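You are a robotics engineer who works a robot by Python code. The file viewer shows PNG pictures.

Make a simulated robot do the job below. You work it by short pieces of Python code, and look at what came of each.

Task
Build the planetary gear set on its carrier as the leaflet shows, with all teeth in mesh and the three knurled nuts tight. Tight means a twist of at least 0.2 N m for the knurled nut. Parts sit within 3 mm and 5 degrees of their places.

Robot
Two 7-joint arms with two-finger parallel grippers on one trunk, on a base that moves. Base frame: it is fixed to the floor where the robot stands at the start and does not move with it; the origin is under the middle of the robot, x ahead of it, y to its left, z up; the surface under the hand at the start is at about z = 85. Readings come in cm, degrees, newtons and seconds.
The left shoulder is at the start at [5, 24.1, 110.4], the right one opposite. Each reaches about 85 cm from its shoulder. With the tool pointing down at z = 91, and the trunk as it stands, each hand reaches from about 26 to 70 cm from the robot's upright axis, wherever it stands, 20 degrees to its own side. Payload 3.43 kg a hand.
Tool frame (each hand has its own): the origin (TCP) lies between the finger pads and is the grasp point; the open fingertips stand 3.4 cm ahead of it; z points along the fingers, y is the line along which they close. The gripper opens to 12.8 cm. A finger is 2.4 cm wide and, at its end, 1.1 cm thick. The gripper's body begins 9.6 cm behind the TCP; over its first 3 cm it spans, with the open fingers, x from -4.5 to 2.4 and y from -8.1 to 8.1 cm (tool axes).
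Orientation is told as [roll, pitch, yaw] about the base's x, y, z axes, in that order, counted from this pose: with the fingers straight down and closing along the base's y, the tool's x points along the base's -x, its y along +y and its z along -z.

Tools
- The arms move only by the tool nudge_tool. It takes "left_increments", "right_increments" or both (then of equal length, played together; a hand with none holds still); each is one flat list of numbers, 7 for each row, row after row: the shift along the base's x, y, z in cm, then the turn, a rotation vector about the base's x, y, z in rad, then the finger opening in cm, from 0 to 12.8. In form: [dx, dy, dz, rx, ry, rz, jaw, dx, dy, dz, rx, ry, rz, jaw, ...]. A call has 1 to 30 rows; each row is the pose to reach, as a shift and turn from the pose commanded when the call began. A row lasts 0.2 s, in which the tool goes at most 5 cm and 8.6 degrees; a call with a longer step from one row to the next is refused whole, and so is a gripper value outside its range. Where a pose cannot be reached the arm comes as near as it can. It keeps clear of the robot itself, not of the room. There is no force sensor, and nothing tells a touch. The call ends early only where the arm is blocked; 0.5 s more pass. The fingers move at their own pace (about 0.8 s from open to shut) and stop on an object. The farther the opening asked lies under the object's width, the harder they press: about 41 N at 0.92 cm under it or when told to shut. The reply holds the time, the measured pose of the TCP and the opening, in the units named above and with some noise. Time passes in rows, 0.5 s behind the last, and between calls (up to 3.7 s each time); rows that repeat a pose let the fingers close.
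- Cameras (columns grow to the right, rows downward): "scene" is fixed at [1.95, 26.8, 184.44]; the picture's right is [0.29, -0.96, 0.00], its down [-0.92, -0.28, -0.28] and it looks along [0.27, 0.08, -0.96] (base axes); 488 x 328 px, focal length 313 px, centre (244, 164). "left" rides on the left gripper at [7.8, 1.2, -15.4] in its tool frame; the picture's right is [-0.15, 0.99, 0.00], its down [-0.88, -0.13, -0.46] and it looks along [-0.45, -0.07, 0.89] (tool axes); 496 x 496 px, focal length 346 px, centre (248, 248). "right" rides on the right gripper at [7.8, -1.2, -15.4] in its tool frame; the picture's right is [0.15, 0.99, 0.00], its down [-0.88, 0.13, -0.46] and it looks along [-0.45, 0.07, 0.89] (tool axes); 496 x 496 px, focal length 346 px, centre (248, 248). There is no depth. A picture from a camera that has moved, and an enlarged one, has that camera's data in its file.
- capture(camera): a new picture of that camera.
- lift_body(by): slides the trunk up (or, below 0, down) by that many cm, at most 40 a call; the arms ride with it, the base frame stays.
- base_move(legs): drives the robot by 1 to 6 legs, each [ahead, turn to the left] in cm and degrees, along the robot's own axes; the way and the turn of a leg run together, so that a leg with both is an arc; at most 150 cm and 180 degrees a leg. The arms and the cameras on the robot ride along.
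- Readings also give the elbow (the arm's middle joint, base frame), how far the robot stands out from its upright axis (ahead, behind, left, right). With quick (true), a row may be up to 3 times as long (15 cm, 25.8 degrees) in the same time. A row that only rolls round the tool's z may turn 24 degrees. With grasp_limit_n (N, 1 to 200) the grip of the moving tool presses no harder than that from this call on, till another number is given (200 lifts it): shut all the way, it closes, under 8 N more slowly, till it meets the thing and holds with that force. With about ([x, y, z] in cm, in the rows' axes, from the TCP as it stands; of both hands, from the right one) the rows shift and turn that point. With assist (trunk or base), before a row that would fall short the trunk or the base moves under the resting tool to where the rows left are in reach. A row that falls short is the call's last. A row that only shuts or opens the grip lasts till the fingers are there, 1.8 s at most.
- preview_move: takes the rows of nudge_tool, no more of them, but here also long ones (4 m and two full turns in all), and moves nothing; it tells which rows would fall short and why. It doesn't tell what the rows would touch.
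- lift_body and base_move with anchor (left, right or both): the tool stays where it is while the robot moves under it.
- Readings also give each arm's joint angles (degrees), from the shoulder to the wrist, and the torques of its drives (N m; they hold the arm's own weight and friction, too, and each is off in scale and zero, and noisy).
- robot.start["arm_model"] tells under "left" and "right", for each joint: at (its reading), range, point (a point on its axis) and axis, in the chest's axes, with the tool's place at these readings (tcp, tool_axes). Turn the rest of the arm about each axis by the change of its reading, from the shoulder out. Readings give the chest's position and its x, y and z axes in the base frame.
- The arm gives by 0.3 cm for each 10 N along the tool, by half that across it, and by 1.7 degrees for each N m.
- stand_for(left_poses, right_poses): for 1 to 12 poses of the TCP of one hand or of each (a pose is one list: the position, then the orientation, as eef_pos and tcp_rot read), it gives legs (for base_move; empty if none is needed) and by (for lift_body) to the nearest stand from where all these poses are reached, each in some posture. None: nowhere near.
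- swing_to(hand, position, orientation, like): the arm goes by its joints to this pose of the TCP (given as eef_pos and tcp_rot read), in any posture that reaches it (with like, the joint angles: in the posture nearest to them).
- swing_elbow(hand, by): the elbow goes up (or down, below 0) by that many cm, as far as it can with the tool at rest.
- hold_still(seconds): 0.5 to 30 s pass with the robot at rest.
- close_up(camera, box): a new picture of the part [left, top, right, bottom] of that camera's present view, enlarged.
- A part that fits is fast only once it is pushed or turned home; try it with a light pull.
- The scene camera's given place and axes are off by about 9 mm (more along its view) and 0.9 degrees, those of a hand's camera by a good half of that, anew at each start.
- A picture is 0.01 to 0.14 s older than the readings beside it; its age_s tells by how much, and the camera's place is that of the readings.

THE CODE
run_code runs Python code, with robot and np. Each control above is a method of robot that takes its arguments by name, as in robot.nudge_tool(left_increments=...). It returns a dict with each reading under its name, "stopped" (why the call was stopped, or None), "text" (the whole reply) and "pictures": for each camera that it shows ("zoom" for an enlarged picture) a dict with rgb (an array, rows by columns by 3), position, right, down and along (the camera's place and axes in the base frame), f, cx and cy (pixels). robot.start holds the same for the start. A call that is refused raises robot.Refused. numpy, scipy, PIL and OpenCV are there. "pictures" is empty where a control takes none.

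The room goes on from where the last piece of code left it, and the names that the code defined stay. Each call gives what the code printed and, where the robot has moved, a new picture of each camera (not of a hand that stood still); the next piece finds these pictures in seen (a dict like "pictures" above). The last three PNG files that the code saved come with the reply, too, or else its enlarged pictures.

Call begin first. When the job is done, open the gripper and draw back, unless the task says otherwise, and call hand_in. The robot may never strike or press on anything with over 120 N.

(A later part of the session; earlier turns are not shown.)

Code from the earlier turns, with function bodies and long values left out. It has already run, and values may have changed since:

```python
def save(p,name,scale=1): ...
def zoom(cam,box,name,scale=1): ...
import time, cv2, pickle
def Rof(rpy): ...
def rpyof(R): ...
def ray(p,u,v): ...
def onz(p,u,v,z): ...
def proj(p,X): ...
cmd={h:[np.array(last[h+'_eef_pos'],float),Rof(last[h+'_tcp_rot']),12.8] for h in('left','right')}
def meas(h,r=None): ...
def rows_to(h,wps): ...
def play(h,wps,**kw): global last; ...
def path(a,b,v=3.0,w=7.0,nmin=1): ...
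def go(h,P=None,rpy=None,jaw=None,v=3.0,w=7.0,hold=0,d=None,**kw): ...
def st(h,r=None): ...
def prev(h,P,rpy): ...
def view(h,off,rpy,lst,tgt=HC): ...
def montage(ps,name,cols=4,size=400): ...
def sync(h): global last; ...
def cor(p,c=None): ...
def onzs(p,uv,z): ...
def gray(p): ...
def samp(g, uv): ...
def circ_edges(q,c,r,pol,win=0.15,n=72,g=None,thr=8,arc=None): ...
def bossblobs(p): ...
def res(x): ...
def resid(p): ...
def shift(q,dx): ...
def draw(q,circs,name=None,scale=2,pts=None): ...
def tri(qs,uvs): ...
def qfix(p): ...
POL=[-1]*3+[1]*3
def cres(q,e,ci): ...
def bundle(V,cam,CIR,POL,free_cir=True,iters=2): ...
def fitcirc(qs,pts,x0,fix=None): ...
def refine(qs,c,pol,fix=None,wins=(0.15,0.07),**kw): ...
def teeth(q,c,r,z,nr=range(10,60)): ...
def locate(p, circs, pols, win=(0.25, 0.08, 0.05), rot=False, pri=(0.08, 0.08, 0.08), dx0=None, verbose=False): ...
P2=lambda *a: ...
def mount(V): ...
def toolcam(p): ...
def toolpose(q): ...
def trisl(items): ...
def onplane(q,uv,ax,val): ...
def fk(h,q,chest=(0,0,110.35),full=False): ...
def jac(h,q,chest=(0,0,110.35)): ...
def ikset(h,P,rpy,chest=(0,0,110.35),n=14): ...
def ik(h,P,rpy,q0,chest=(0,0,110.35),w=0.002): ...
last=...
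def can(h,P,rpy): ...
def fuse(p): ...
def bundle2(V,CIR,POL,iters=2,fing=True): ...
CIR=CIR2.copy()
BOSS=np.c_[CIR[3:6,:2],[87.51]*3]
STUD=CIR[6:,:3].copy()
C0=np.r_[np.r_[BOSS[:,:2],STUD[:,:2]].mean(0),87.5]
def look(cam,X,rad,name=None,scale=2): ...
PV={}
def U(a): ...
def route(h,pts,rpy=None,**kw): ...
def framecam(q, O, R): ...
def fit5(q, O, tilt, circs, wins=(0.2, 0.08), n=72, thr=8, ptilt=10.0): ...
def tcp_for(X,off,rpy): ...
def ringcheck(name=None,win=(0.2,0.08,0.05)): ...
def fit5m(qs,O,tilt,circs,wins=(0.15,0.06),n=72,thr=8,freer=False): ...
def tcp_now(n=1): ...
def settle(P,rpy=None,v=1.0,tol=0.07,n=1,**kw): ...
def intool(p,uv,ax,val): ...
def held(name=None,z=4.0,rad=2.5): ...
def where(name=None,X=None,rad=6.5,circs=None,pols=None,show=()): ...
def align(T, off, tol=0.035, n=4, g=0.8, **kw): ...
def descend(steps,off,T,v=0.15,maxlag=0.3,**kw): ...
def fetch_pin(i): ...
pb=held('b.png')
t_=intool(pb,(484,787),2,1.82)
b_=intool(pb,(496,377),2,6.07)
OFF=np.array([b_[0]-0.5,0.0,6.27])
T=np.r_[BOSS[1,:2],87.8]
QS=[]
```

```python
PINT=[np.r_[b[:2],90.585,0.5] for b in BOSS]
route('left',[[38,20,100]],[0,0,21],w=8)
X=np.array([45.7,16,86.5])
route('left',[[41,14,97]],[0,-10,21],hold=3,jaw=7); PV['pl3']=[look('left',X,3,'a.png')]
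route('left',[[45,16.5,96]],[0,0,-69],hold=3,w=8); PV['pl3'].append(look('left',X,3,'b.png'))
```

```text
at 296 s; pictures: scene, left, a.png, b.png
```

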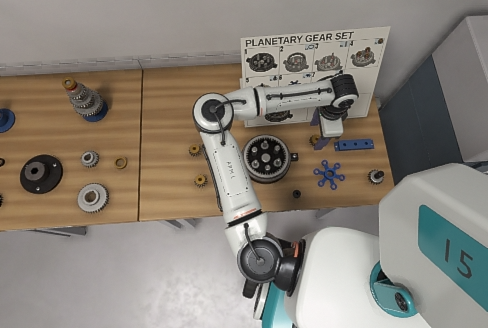

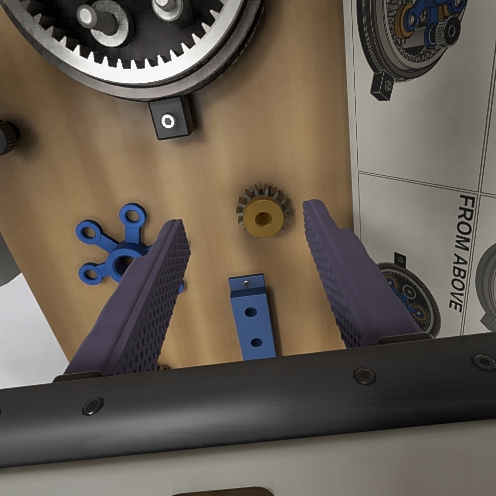

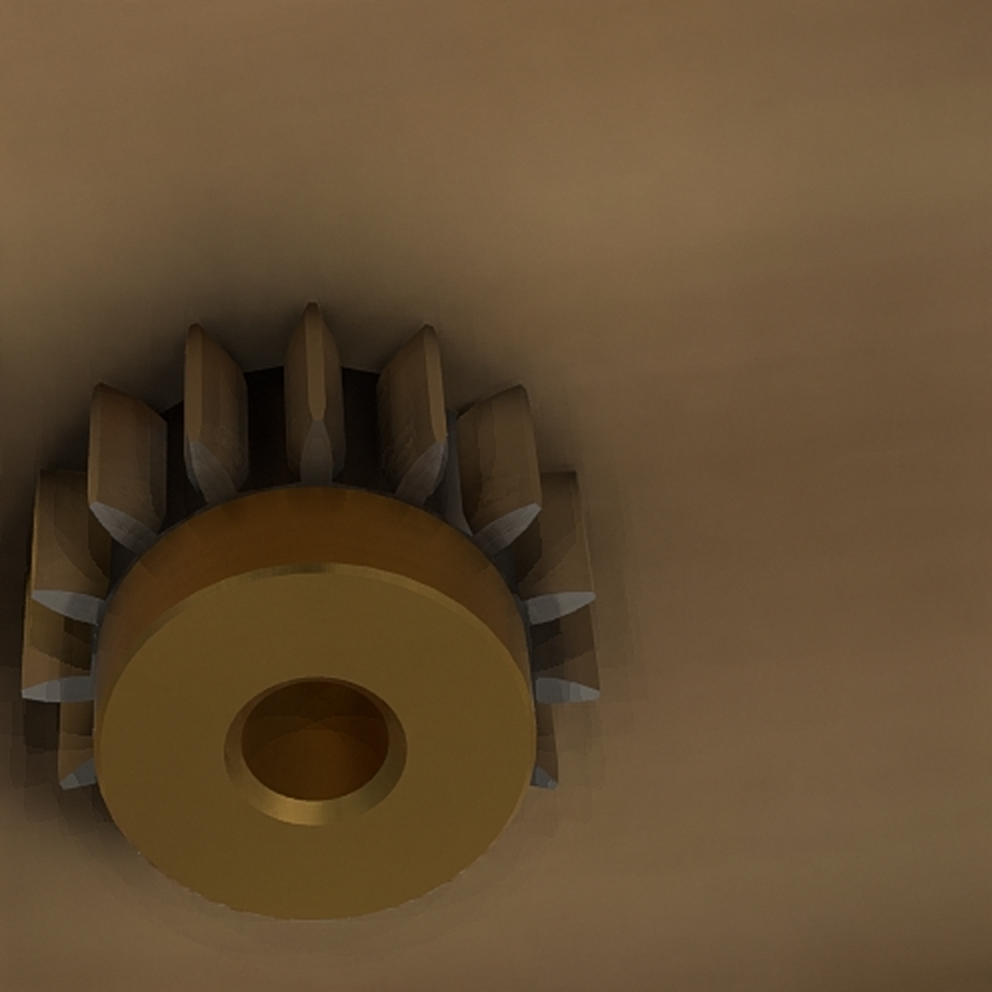

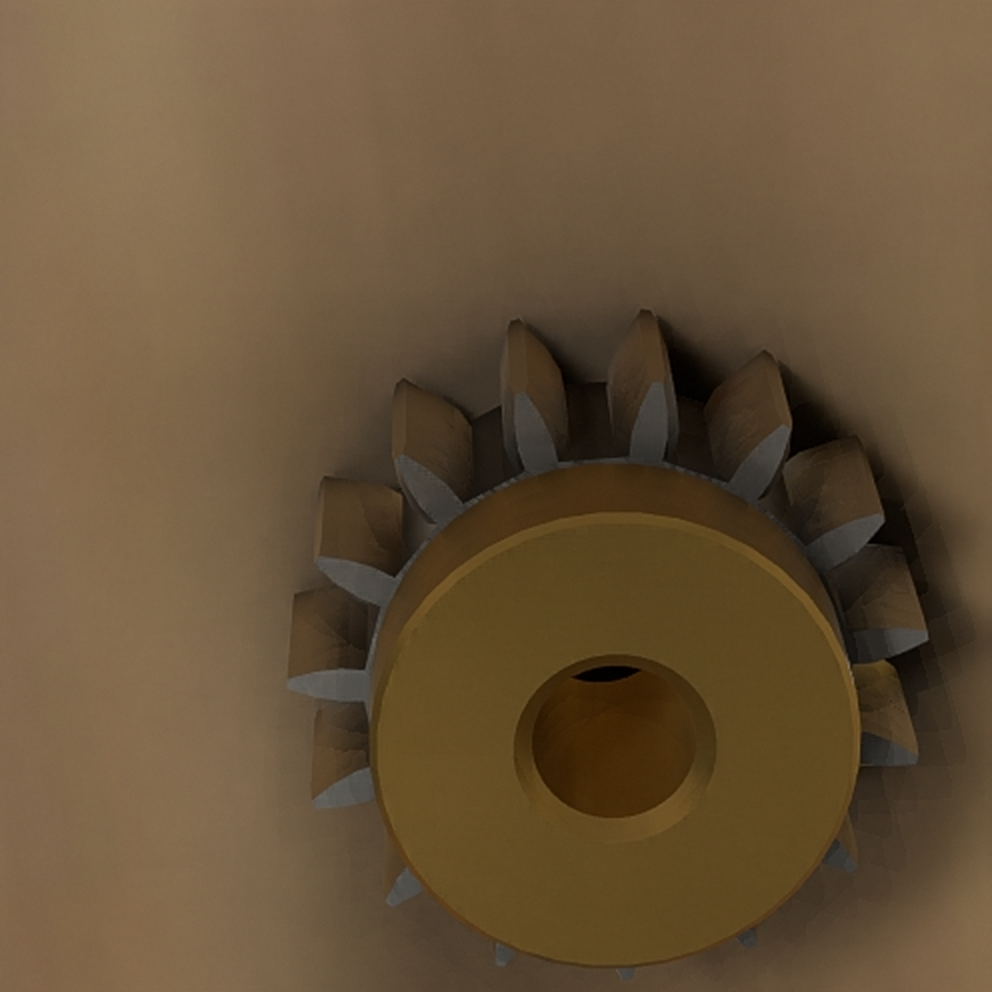

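```python
Q3=[cor(p) for p in PV['pl3']]
top=tri(Q3,P2((316,750),(615,747))); print(top)
print(fitcirc(Q3,[P2((100,750),(533,745),(316,919),(316,573)),P2((378,745),(854,745),(615,525),(615,963))],[*top,1.5]))
hb,rms=fitcirc(Q3,[P2((224,750),(407,747),(316,677),(316,825)),P2((514,748),(717,747),(615,654),(615,842))],[*top,.6]); print(hb,rms)
tipsA=P2((24,694),(34,596),(92,506),(192,442),(318,420),(443,442),(538,505),(593,596),(598,696))
tipsB=P2((290,684),(317,562),(399,458),(520,393),(659,384),(787,428),(882,515),(927,636),(916,761),(315,805),(390,902),(500,964),(627,979))
tt,rms=fitcirc(Q3,[tipsA,tipsB],[*top[:2],86.4,2.1]); print('tips top',tt,rms)
tb,rms=fitcirc(Q3,[P2((100,383),(195,324),(312,302),(430,324),(522,385)),P2((402,379),(516,319),(645,309),(768,351))],[*top[:2],85,2.1],{0:tt[0],1:tt[1],3:tt[3]}); print('tips bottom',tb,rms)
def phase(q,uv,c,N):
    X=onzs(q,uv,c[2])[:,:2]-c[:2]; a=np.arctan2(X[:,1],X[:,0]); z=np.exp(1j*N*a).mean(); return (np.degrees(np.angle(z))/N)%(360/N),abs(z)
for N in (14,15,16): print(N,phase(Q3[0],tipsA,tt,N),phase(Q3[1],tipsB,tt,N))
```

```text
[46.81  15.35  87.308]
(array([46.801, 15.362, 87.357,  1.495]), np.float64(0.029748587344755648))
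[46.797 15.366 87.368  0.64 ] 0.03490827156847973
tips top [46.804 15.359 86.308  2.085] 0.02916661664379743
tips bottom [46.804 15.359 84.734  2.085] 0.032103971764133876
14 (np.float64(12.104786915870466), np.float64(0.7106157385434044)) (np.float64(15.635177380254389), np.float64(0.07783625056667855))
15 (np.float64(23.902106175535877), np.float64(0.9400320987976681)) (np.float64(23.138453718038484), np.float64(0.9929015477040956))
16 (np.float64(13.002582973836235), np.float64(0.25354549407135757)) (np.float64(8.471387638057784), np.float64(0.23835127837433398))
at 296 s; pictures: none, as the robot has not moved
```

```python
PAD,rms,n=refine(QS,np.r_[C0[:2],87.45,1.38],-1,wins=(0.1,0.05)); print('pad',PAD,rms)
POSTS=[]
for s_ in STUD:
    c_,rms,n=refine(QS,np.r_[s_[:2],90.1,0.78],-1,wins=(0.08,0.05)); POSTS.append(c_); print('post',c_,rms)
RIMC,rms,n=refine(QS,np.r_[35.55,29.6,89.04,7.0],-1,wins=(0.1,0.05)); print('ring',RIMC,rms)
def addmask(p,jaw=None,extra=()):
    t=toolcam(p); j=last['left_gripper_width'] if jaw is None else jaw
    m=np.zeros(p['rgb'].shape[:2],np.uint8)
    boxes=[]
    for s_ in(-1,1):
        boxes+=[[(x,s_*y,z) for x in(-1.25,1.28) for y in(j/2-.03,j/2+1.15) for z in(-1,3.48)],[(x,s_*y,z) for x in(-1.4,1.3) for y in(j/2-.03,j/2+1.7) for z in(-8,-0.6)]]
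    for x0,y0,r,z0,z1 in extra:
        boxes.append([(x0+r*np.cos(a),y0+r*np.sin(a),z) for a in np.linspace(0,6.28,24) for z in(z0,z1)])
    for b in boxes:
        cv2.fillConvexPoly(m,cv2.convexHull(np.clip(proj(t,np.array(b)),-4000,4000).astype(np.int32)),1)
    p=dict(p); p['mask']=m>0; return p
def gray(p):
    g=np.asarray(p['rgb']).astype(float).mean(2)
    if 'mask' in p: g[p['mask']]=np.nan
    return g
LM=[CIR[6],CIR[7],CIR[8],PAD]+POSTS; LP=[-1]*7
def where(name=None,X=None,rad=6.5,circs=None,pols=None,show=(),extra=(),quiet=False):
    circs=LM if circs is None else circs; pols=LP if pols is None else pols
    p=addmask(look('left',C0+[0,0,1.5] if X is None else X,rad),extra=extra); q=locate(p,circs,pols,win=(0.2,0.08,0.04)); Pt,Rt=toolpose(q)
    if not quiet: print('true tcp',Pt,'-cmd',Pt-cmd['left'][0],'rpy',rpyof(Rt).round(2),'dx',q['dx'][:3])
    if name: draw(q,list(circs)+list(show),name)
    return q,Pt,Rt
PL3=np.array([46.80,15.36,87.35])
route('left',[[PL3[0],PL3[1],95]],[0,0,17.5],w=8,jaw=4.6)
settle([PL3[0],PL3[1],92]); settle([PL3[0],PL3[1],90.0],v=0.5)
pa=held('a.png',z=3.3,rad=2.8)
def hubfit(p,z0=2.65,x0=0,y0=0):
    t=toolcam(addmask(p)); c=np.array([x0,y0,z0,1.5])
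    # colour: brass against the rest
    rgb=np.asarray(p['rgb']).astype(float); g=(rgb[...,0]+rgb[...,1]-2*rgb[...,2])/(rgb.sum(2)+30)*300; g[t['mask']]=np.nan
    return t,g
print(toolpose(cor(pa))[1].T@(PL3-toolpose(cor(pa))[0]))
```

```text
pad [35.555 29.554 87.39   1.334] 0.021748017082788347
post [31.675 28.026 90.173  0.793] 0.01459830481882105
post [36.137 33.599 90.132  0.791] 0.02068038871821025
post [38.729 26.943 90.139  0.795] 0.015847743392322186
ring [35.522 29.577 89.105  6.999] 0.021360222341099657
settled err [-0.108  0.045  0.187] tilt [ 0.02  0.12 17.36]
settled err [ 0.035 -0.065 -0.032] tilt [ 0.1   0.23 17.31]
[0.003 0.068 2.618]
at 302 s; pictures: scene, left, a.png
```

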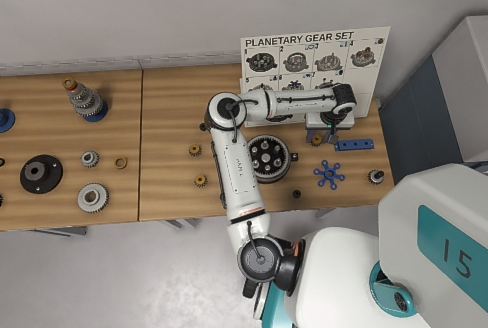

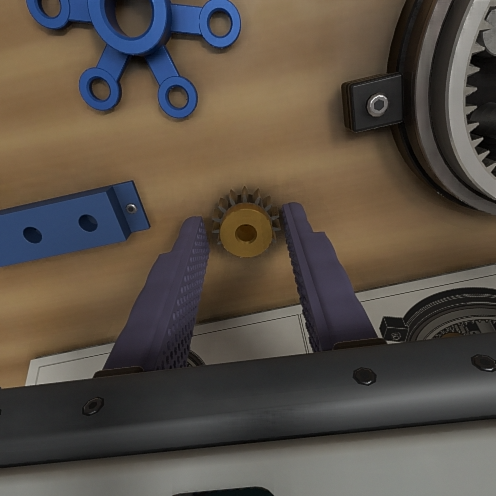

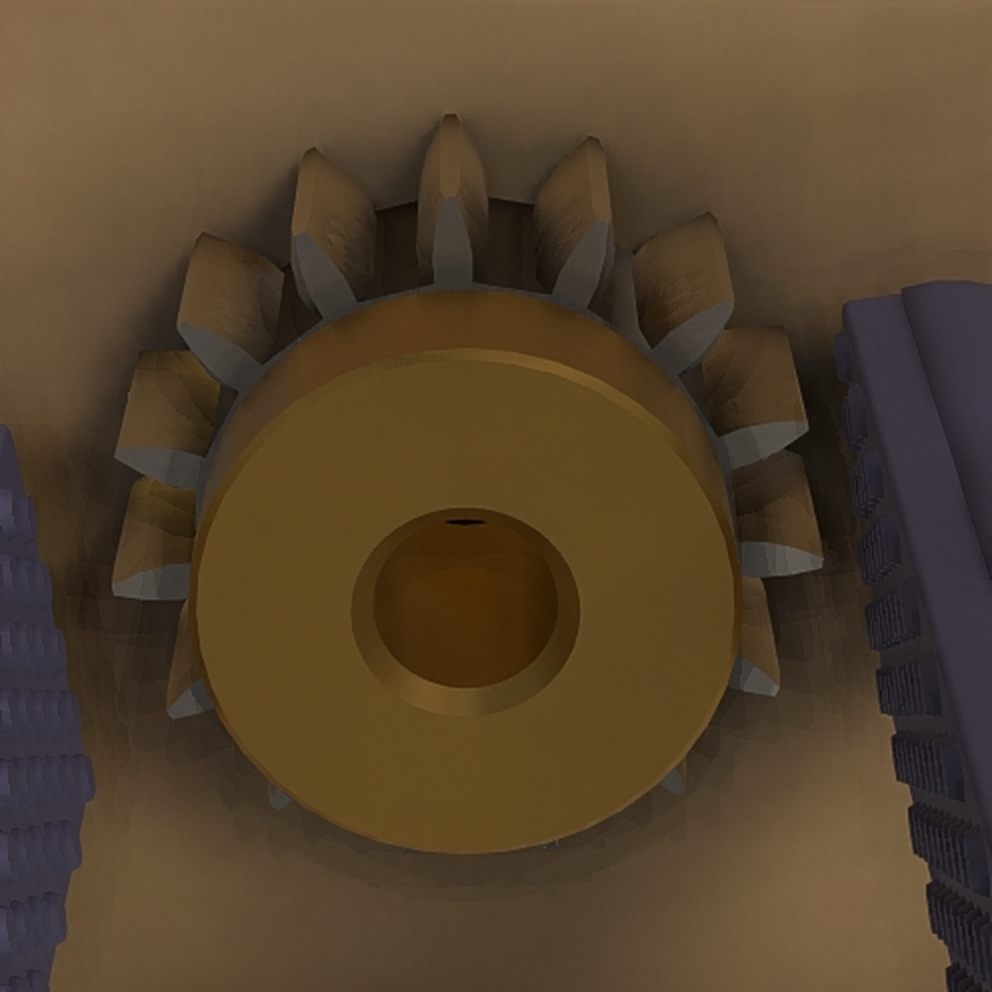

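```python
LM=[CIR[6],CIR[7],CIR[8]]+[np.r_[s_[:2],90.14,0.793] for s_ in STUD]+PINT; LP=[-1]*6+[0]*3
tips=P2((113,594),(116,456),(180,327),(297,236),(450,197),(603,223),(729,303),(807,425),(821,565),(777,693),(169,714),(277,806),(679,791))
t=toolcam(pa); c_,rms=fitcirc([t],[tips],[0,0,3.6,2.085],{3:2.085}); print(c_,rms,phase(t,tips,c_,15))
print(fitcirc([t],[P2((351,612),(580,611),(466,507),(466,716))],[0,0,2.6,.64],{2:c_[2]-1.04}))
go('left',jaw=0,hold=5); st('left')
go('left',d=[0,0,1],v=0.4); go('left',d=[0,0,5],v=1.2,hold=2)
pb=held('b.png',z=3.3,rad=2.8)
```

```text
[0.043 0.063 3.551 2.085] 0.007639144860958297 (np.float64(6.1757098720204615), np.float64(0.9958211649032542))
(array([0.062, 0.066, 2.511, 0.637]), np.float64(0.0010676800103594205))
left t 304.1 pos [46.86 15.27 90.03] rot [0.0, 0.1, 17.3] err [ 0.06 -0.09  0.03] [-0.03  0.1  -0.2 ] w 3.03 q [100.1, 35.0, -106.5, 98.6, 96.8, -78.3, 79.1]
at 307 s; pictures: scene, left, b.png
```

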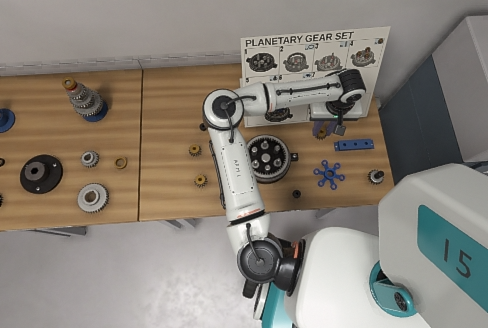

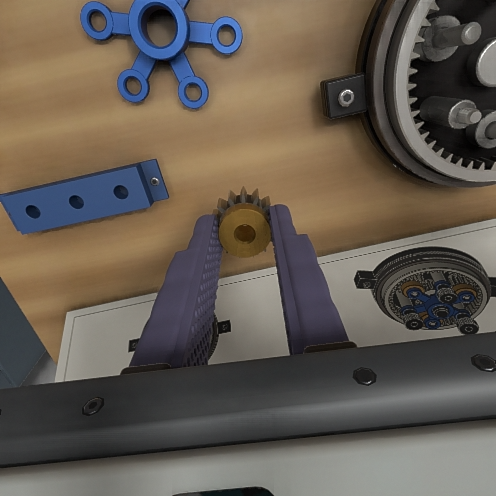

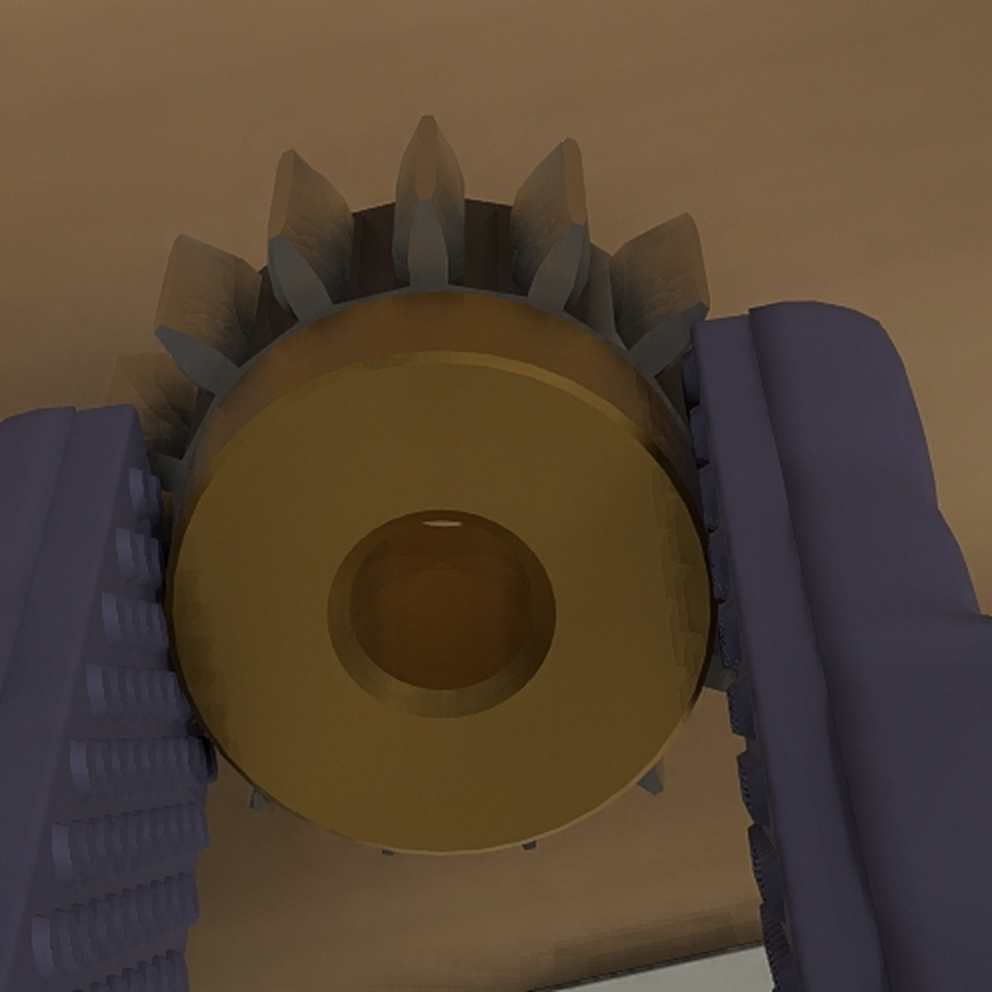

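```python
tips=P2((158,330),(273,238),(427,201),(580,224),(706,305),(658,793),(255,808),(531,849),(388,854))
t=toolcam(pb); c_,rms=fitcirc([t],[tips],[0,0,3.6,2.085],{3:2.085}); A,k=phase(t,tips,c_,15); print(c_,rms,A,k)
h_,_=fitcirc([t],[P2((328,614),(556,613),(442,509),(442,717))],[0,0,2.6,.64],{2:2.55}); print(h_)
def ringtooth(q,ang,half=22.5,z=89.05):
    # direction (about C0) of the ring tooth nearest to ang
    a=np.radians(np.linspace(ang-half,ang+half,361)[:-1]); out=[]
    for r in (5.95,6.05):
        I=samp(gray(q),proj(q,np.stack([C0[0]+r*np.cos(a),C0[1]+r*np.sin(a),np.full_like(a,z)],-1))); I=np.nan_to_num(I-np.nanmean(I))
        out.append((I*np.exp(-48j*(a-np.radians(ang)))).mean())
    F=np.mean(out); return -np.degrees(np.angle(F))/48,abs(F)
BA=[21.27,-98.75,141.27]
for b in BA: print(b,[np.round(ringtooth(q,b),2) for q in QS])
def planet_yaw(k,d,A,near):
    # d: ring tooth offset in degrees from the boss direction
    tooth=BA[k]+d*48/15+12
    y=tooth-180+A; return y+24*np.round((near-y)/24)
```

```text
[ 0.032 -0.006  3.574  2.085] 0.0047967155036755535 6.077880640234358 0.9978691581539906
[ 0.047 -0.011  2.55   0.636]
21.27 [array([ 0.  , 17.91]), array([ 0.25, 16.83]), array([ 0.37, 21.09])]
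-98.75 [array([-0.23, 27.2 ]), array([ 0.08, 16.28]), array([-0.27, 33.41])]
141.27 [array([-0.44, 48.26]), array([-0.84, 19.2 ]), array([-0.75, 27.68])]
at 307 s; pictures: none, as the robot has not moved
```

```python
yaw=planet_yaw(0,0.22,A,-68.7); print(yaw)
OFF=np.array([0.04,-0.008,5.1]); EX=[(0.04,0,2.2,3.5,5.15),(0.04,0,1.55,2.5,3.6)]
route('left',[[44,18,99]],[0,0,17.5]); route('left',[[BOSS[0,0],BOSS[0,1],99]],[0,0,yaw],v=2)
T=np.r_[PINT[0][:2],91.1]
go('left',T-cmd['left'][1]@OFF,v=0.8,hold=3)
q,Pt,Rt=align(T,OFF,n=3,g=0.6,tol=0.05,extra=EX,name='a.png')
```

```text
-67.94811935976566
true tcp [39.221 30.92  96.202] -cmd [-0.144 -0.059  0.002] rpy [ -0.07  -0.   -68.16] dx [ 0.028 -0.006 -0.039]
   err [ 0.15   0.062 -0.002]
true tcp [39.33  30.97  96.187] -cmd [-0.125 -0.046 -0.011] rpy [ -0.11  -0.03 -68.16] dx [ 0.004 -0.107  0.023]
   err [0.043 0.015 0.013]
at 313 s; pictures: scene, left, a.png
```

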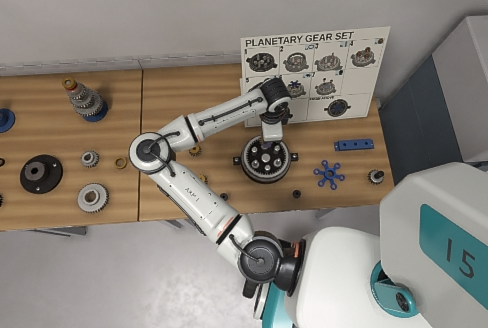

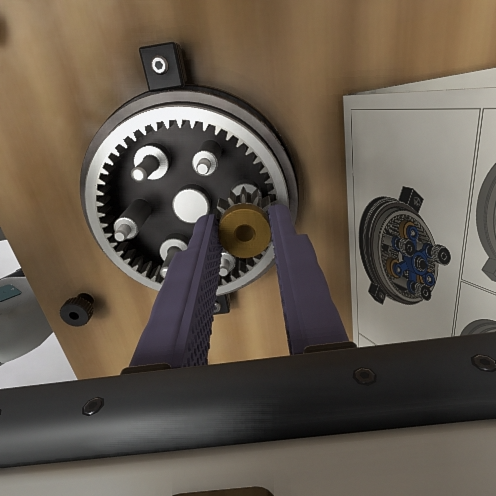

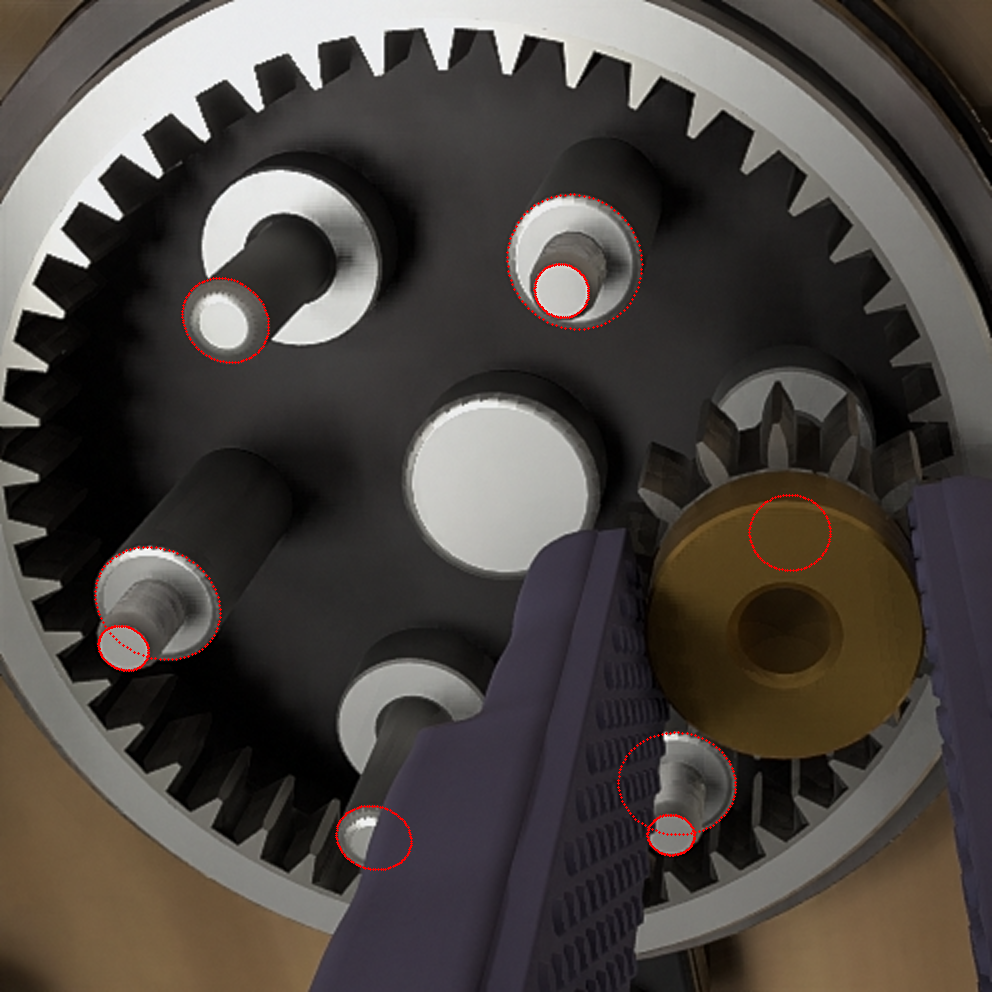

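```python
q,Pt,Rt=descend([0.45,0.35,0.5,0.5],OFF,T,maxlag=0.22,extra=EX,quiet=True); pb=held('b.png',z=3.6,rad=3.2)
```

```text
point [ 0.083  0.002 90.707] lag 0.070 tq [9.2, -1.97, 5.78, -1.13, -0.06, -0.07, -0.03] w 3.03
   point [ 0.022  0.001 90.304] lag 0.018 tq [8.54, -1.36, 5.72, -1.45, -0.1, -0.01, -0.07] w 3.03
   point [ 0.111 -0.08  89.731] lag -0.055 tq [8.79, -1.01, 5.79, -0.5, -0.08, -0.03, 0.03] w 3.03
   point [-0.001  0.022 89.252] lag -0.034 tq [8.89, -2.04, 5.77, -1.2, 0.03, -0.04, -0.04] w 3.03
at 317 s; pictures: scene, left, b.png
```

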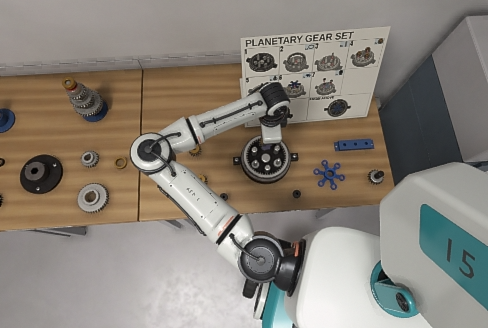

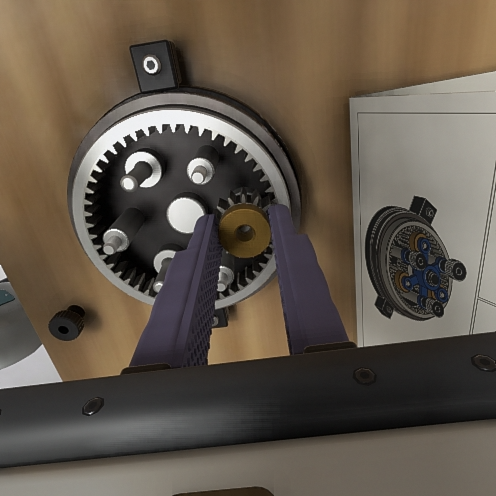

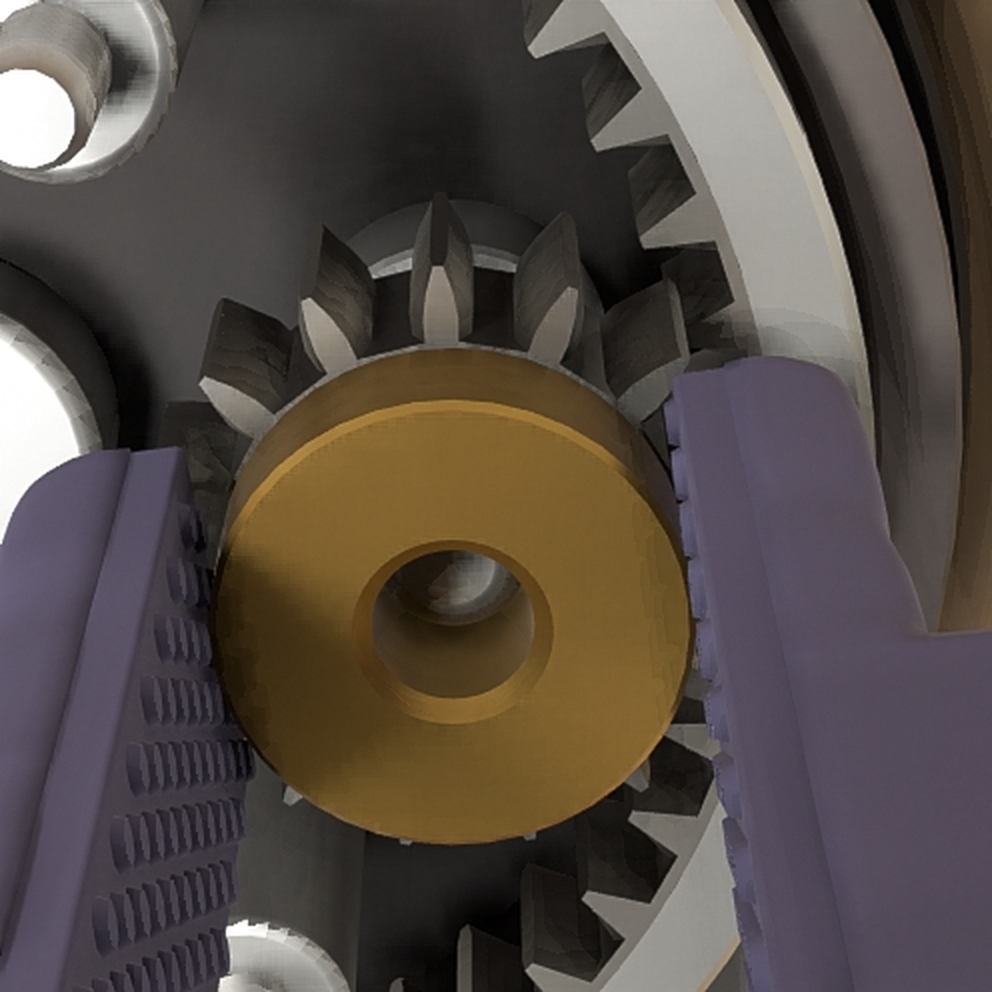

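```python
q,Pt,Rt=descend([0.35,0.3,0.4,0.4,0.25,0.15,0.15],OFF,T,maxlag=0.24,extra=EX,quiet=True); pb=held('b.png',z=3.6,rad=3.2)
```

```text
point [ 0.056 -0.02  89.015] lag 0.114 tq [8.55, -1.65, 5.9, -1.1, -0.08, -0.07, 0.02] w 3.03
   point [ 0.066 -0.022 88.664] lag 0.063 tq [8.8, -0.85, 5.74, -0.71, -0.1, 0.01, -0.04] w 3.03
   point [ 0.036  0.044 88.258] lag 0.057 tq [9.07, -1.5, 6.07, -1.55, -0.44, -0.13, -0.03] w 3.03
   point [ 0.049  0.017 87.943] lag 0.142 tq [8.99, -0.93, 5.83, -0.85, -0.34, 0.07, 0.0] w 3.03
   point [ 0.044  0.014 87.706] lag 0.155 tq [8.88, -0.88, 5.69, -0.85, -0.24, -0.06, -0.04] w 3.03
   point [ 0.038  0.017 87.531] lag 0.130 tq [8.66, -1.47, 5.5, -0.77, -0.19, -0.07, -0.01] w 3.03
   point [ 0.036  0.019 87.531] lag 0.280 tq [8.0, -1.68, 4.92, -0.98, 0.0, -0.12, -0.1] w 3.03
at 323 s; pictures: scene, left, b.png
```

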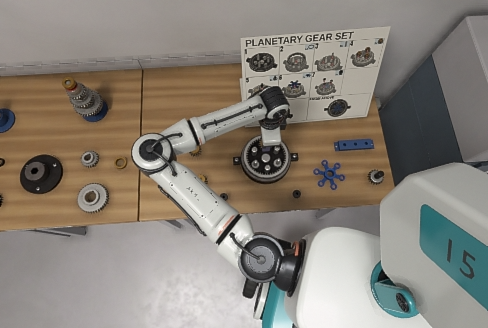

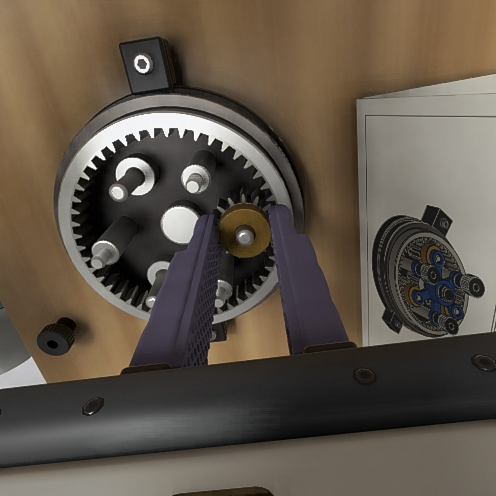

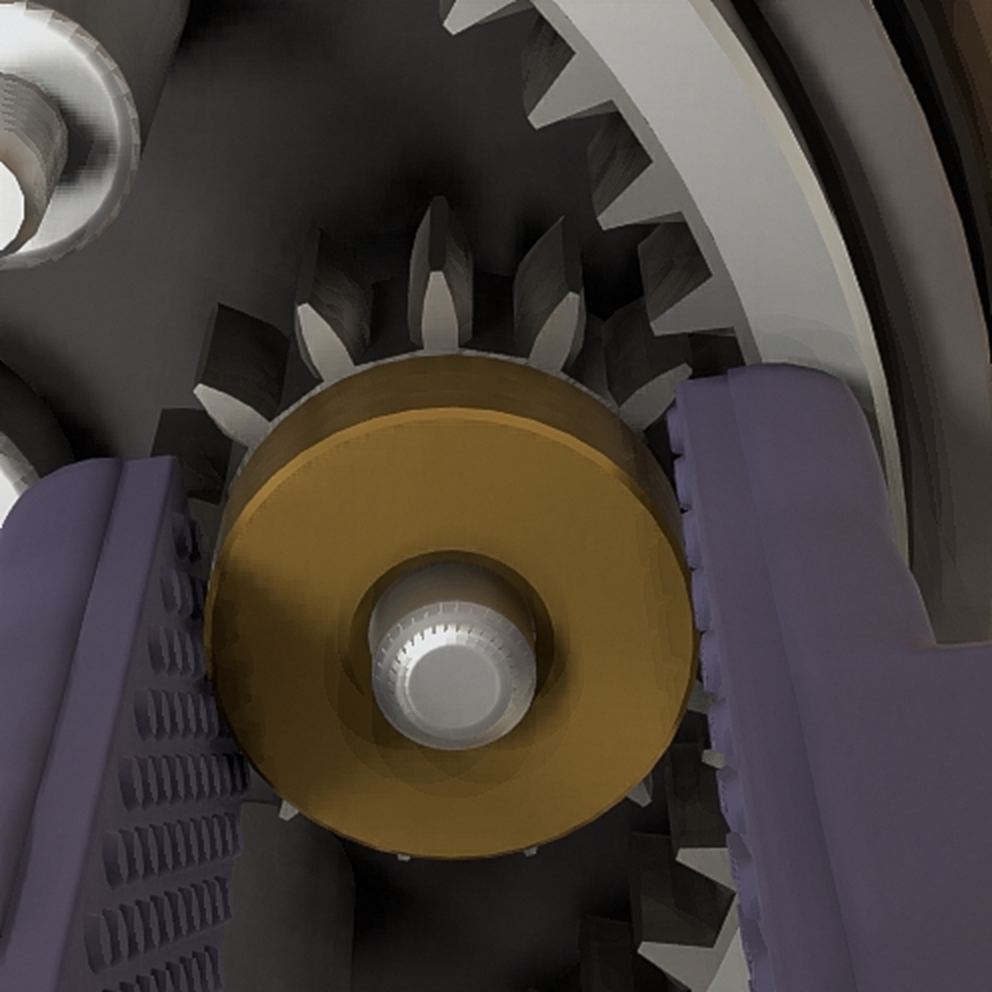

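```python
go('left',d=[0,0,0.22],v=0.2); go('left',jaw=4.0,hold=4); go('left',d=[0,0,5],v=1); go('left',np.r_[C0[:2]+[0.5,0],98],[0,0,0],jaw=10,hold=3,w=8)
q,Pt,Rt=where('a.png',rad=7.2)
DR=[ringtooth(q,b) for b in BA]; print(DR)
route('left',[[32,50,98]],[0,0,0],hold=3); st('left')
PV['pl2']=[look('left',[31.7,52.2,86.8],3.2,'b.png')]; PV['pl1']=[look('left',[22.7,47,86.8],3.2,'c.png')]; PV['nutC']=[look('left',[40,52,86.5],2.5)]
```

```text
true tcp [35.881 29.456 97.99 ] -cmd [-0.124 -0.063 -0.01 ] rpy [ 0.21 -0.08  0.11] dx [-0.086 -0.014 -0.045]
[(np.float64(-0.19247222529381944), np.float64(8.727116458330418)), (np.float64(-0.22179210254988477), np.float64(19.101151720657967)), (np.float64(-0.6541446525530309), np.float64(22.517028419756656))]
left t 330.9 pos [31.97 50.01 97.82] rot [0.2, -0.1, 0.0] err [-0.03  0.01 -0.18] [ 0.2 -0.1  0. ] w 9.98 q [106.4, 97.4, -93.6, 111.1, 92.5, -102.5, 14.0]
at 331 s; pictures: scene, left, a.png, b.png, c.png
```

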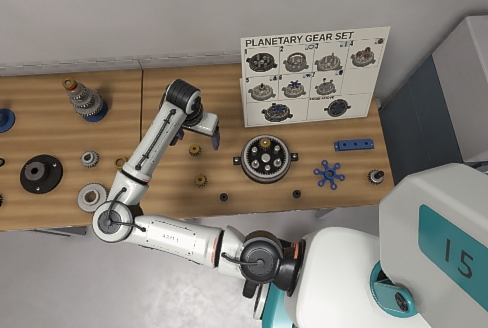

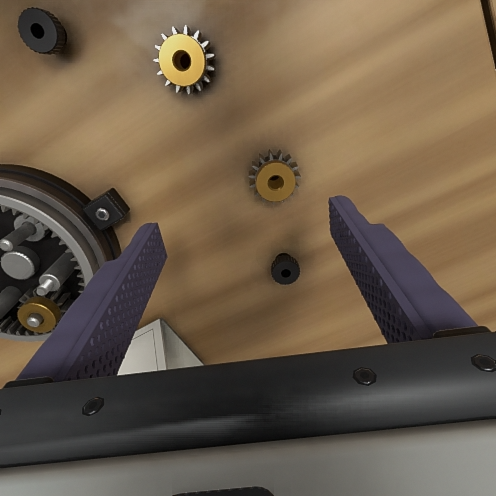

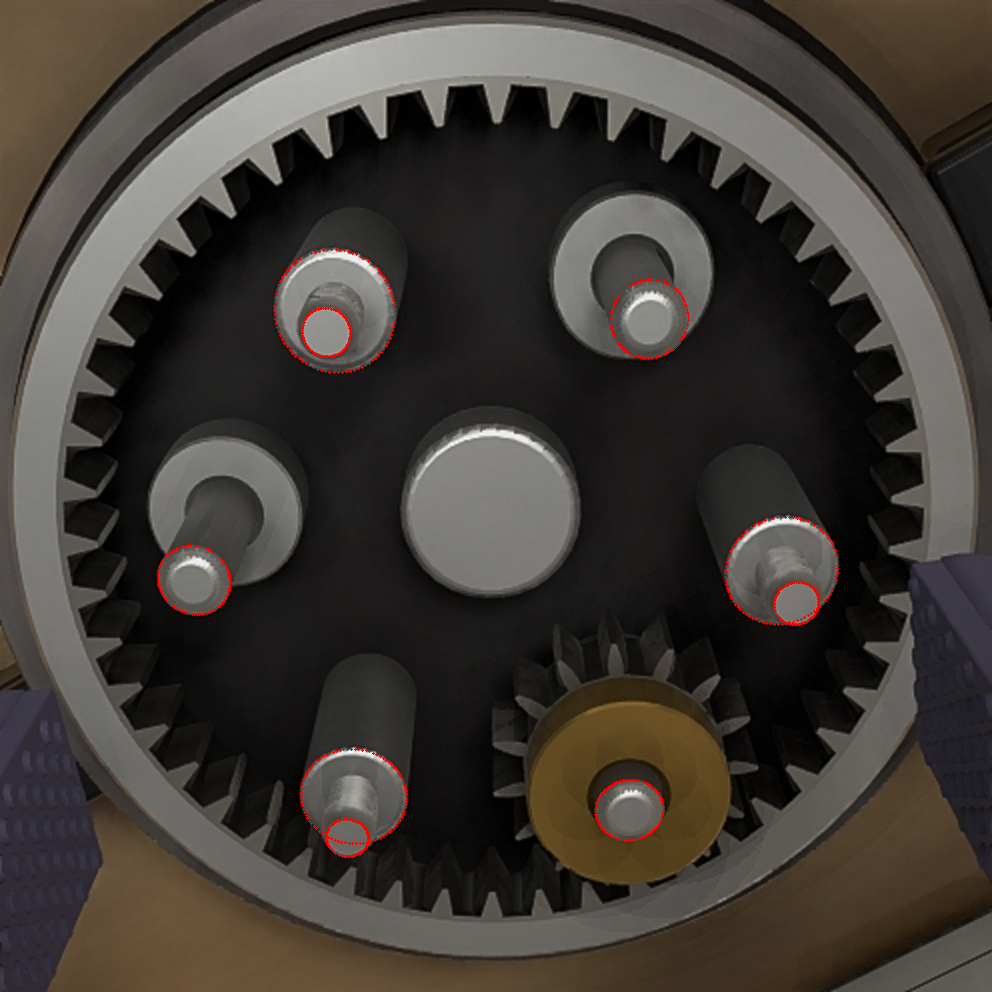

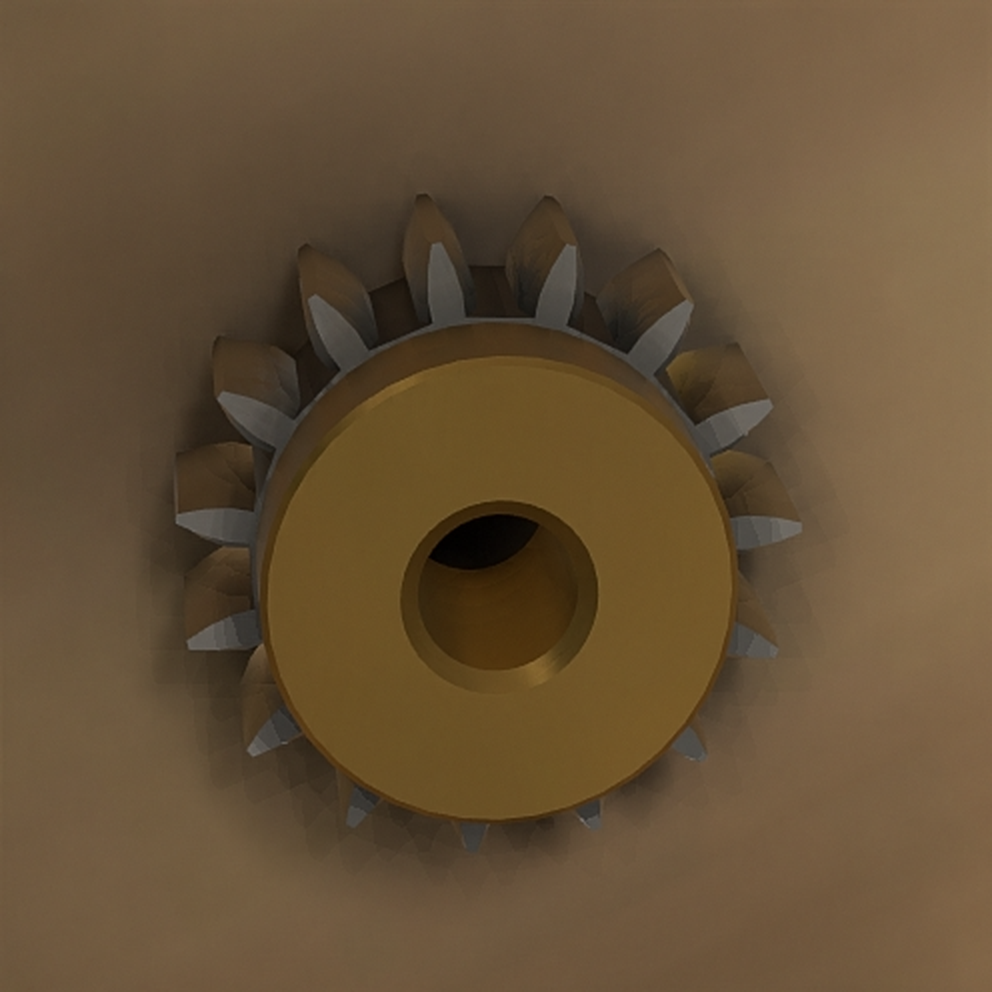

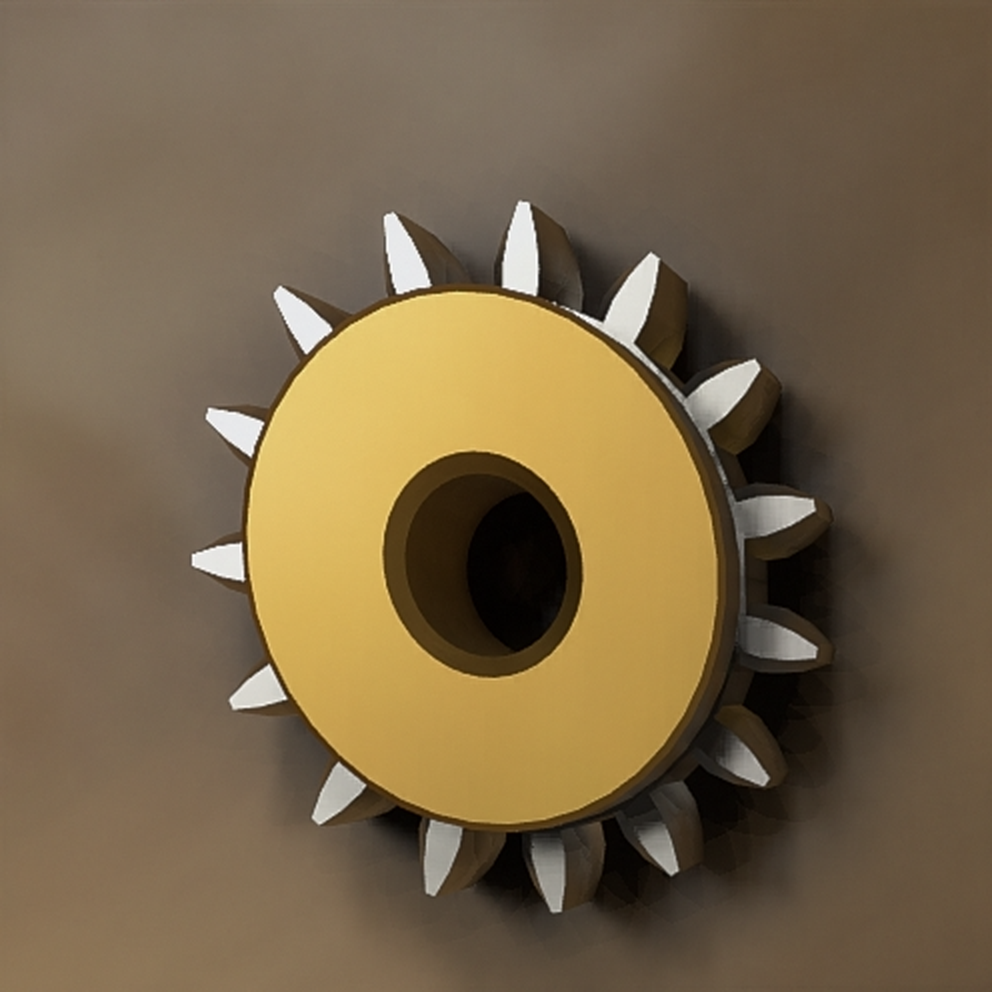

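```python
q2=cor(PV['pl2'][0]); tp=P2((177,519),(218,395),(313,297),(437,243),(571,245),(691,304),(771,404),(801,526),(777,653),(702,757),(595,827),(471,850),(352,825),(250,750),(189,645))
c2,rms=fitcirc([q2],[tp],[31.7,52.2,86.3,2.085],{2:86.35}); ph2=phase(q2,tp,c2,15); print(c2,rms,ph2)
q1=cor(PV['pl1'][0]); tp=P2((192,560),(208,412),(279,288),(389,213),(523,201),(654,254),(757,363),(815,506),(818,654),(766,782),(673,874),(556,911),(431,894),(316,821),(232,703))
c1,rms=fitcirc([q1],[tp],[22.7,47,86.3,2.085],{2:86.35}); ph1=phase(q1,tp,c1,15); print(c1,rms,ph1)
def pick_yaw(ph,k,d,place,near):
    want=BA[k]+d*3.2+12; y=ph+place-want; return y+24*np.round((near-y)/24)
y2=pick_yaw(ph2[0],1,-0.2,-8.75,15); y1=pick_yaw(ph1[0],2,-0.65,51.3,40); print(y2,y1)
print(can('left',[c1[0],c1[1],90],[0,0,y1]),can('left',[c2[0],c2[1],90],[0,0,y2]))
route('left',[[c2[0],c2[1],95]],[0,0,y2],jaw=4.6)
settle([c2[0],c2[1],92]); settle([c2[0],c2[1],90.05],v=0.5)
pa=held('a.png',z=3.3,rad=2.8)
```

```text
[31.623 52.446 86.35   2.082] 0.006207317699703488 (np.float64(14.458522505298017), np.float64(0.9973926372360358))
[22.446 47.231 86.35   2.091] 0.004137285222791735 (np.float64(19.814881416734515), np.float64(0.9985060539306316))
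21.09852250529802 39.92488141673451
True True
settled err [-0.02  -0.048 -0.121] tilt [ 0.12  0.22 21.04]
settled err [-0.015  0.048  0.011] tilt [ 0.1   0.17 21.01]
at 336 s; pictures: scene, left, a.png
```

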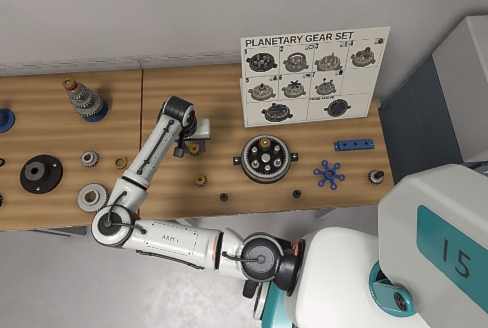

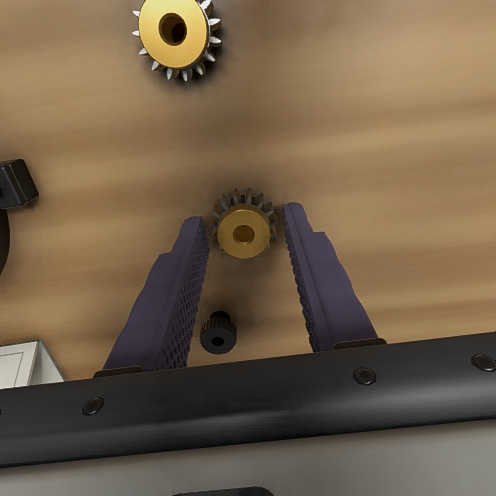

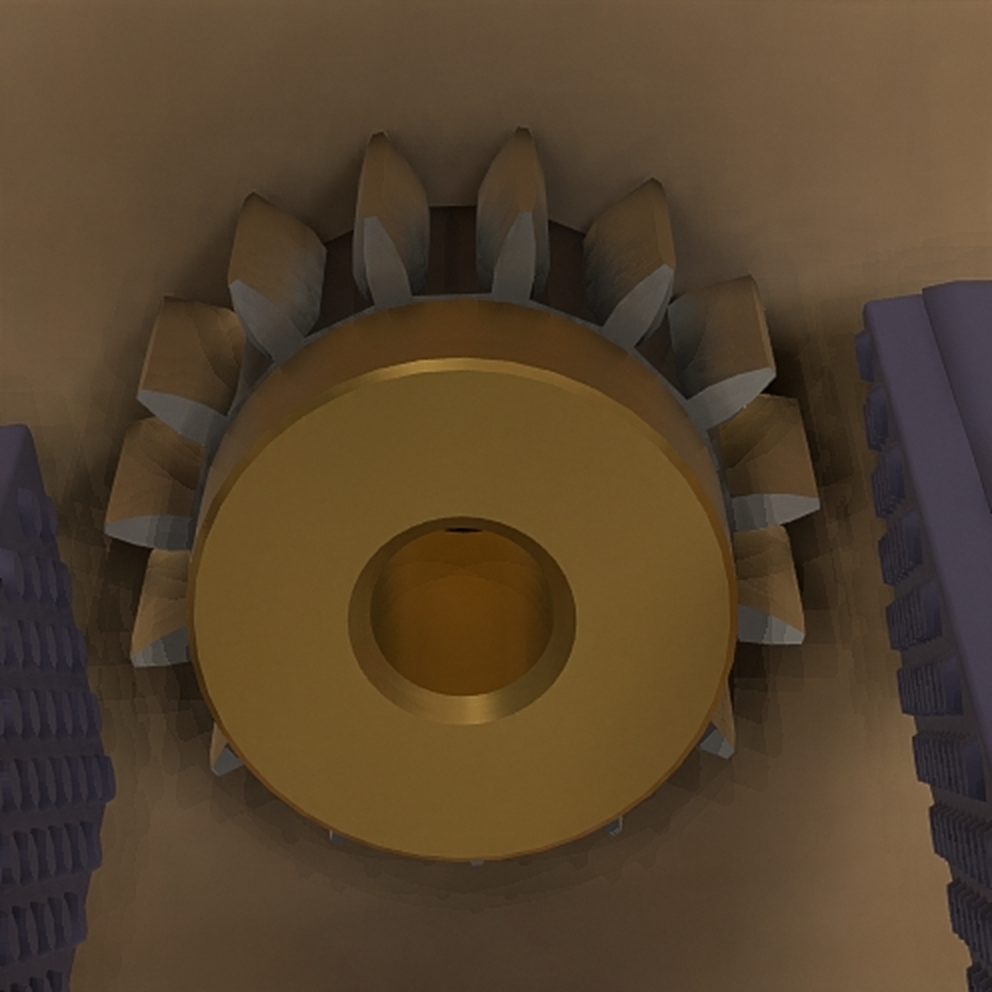

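```python
go('left',jaw=0,hold=5); st('left')
go('left',d=[0,0,1],v=0.4); go('left',d=[0,0,8],v=1.5,hold=2)
pb=held('b.png',z=3.3,rad=2.8)
```

```text
left t 338.0 pos [31.63 52.47 90.07] rot [0.0, 0.2, 21.0] err [0.007 0.024 0.02 ] [-0.07  0.19 -0.1 ] w 3.06 q [99.3, 99.9, -100.9, 108.3, 88.0, -89.0, 29.6]
at 341 s; pictures: scene, left, b.png
```

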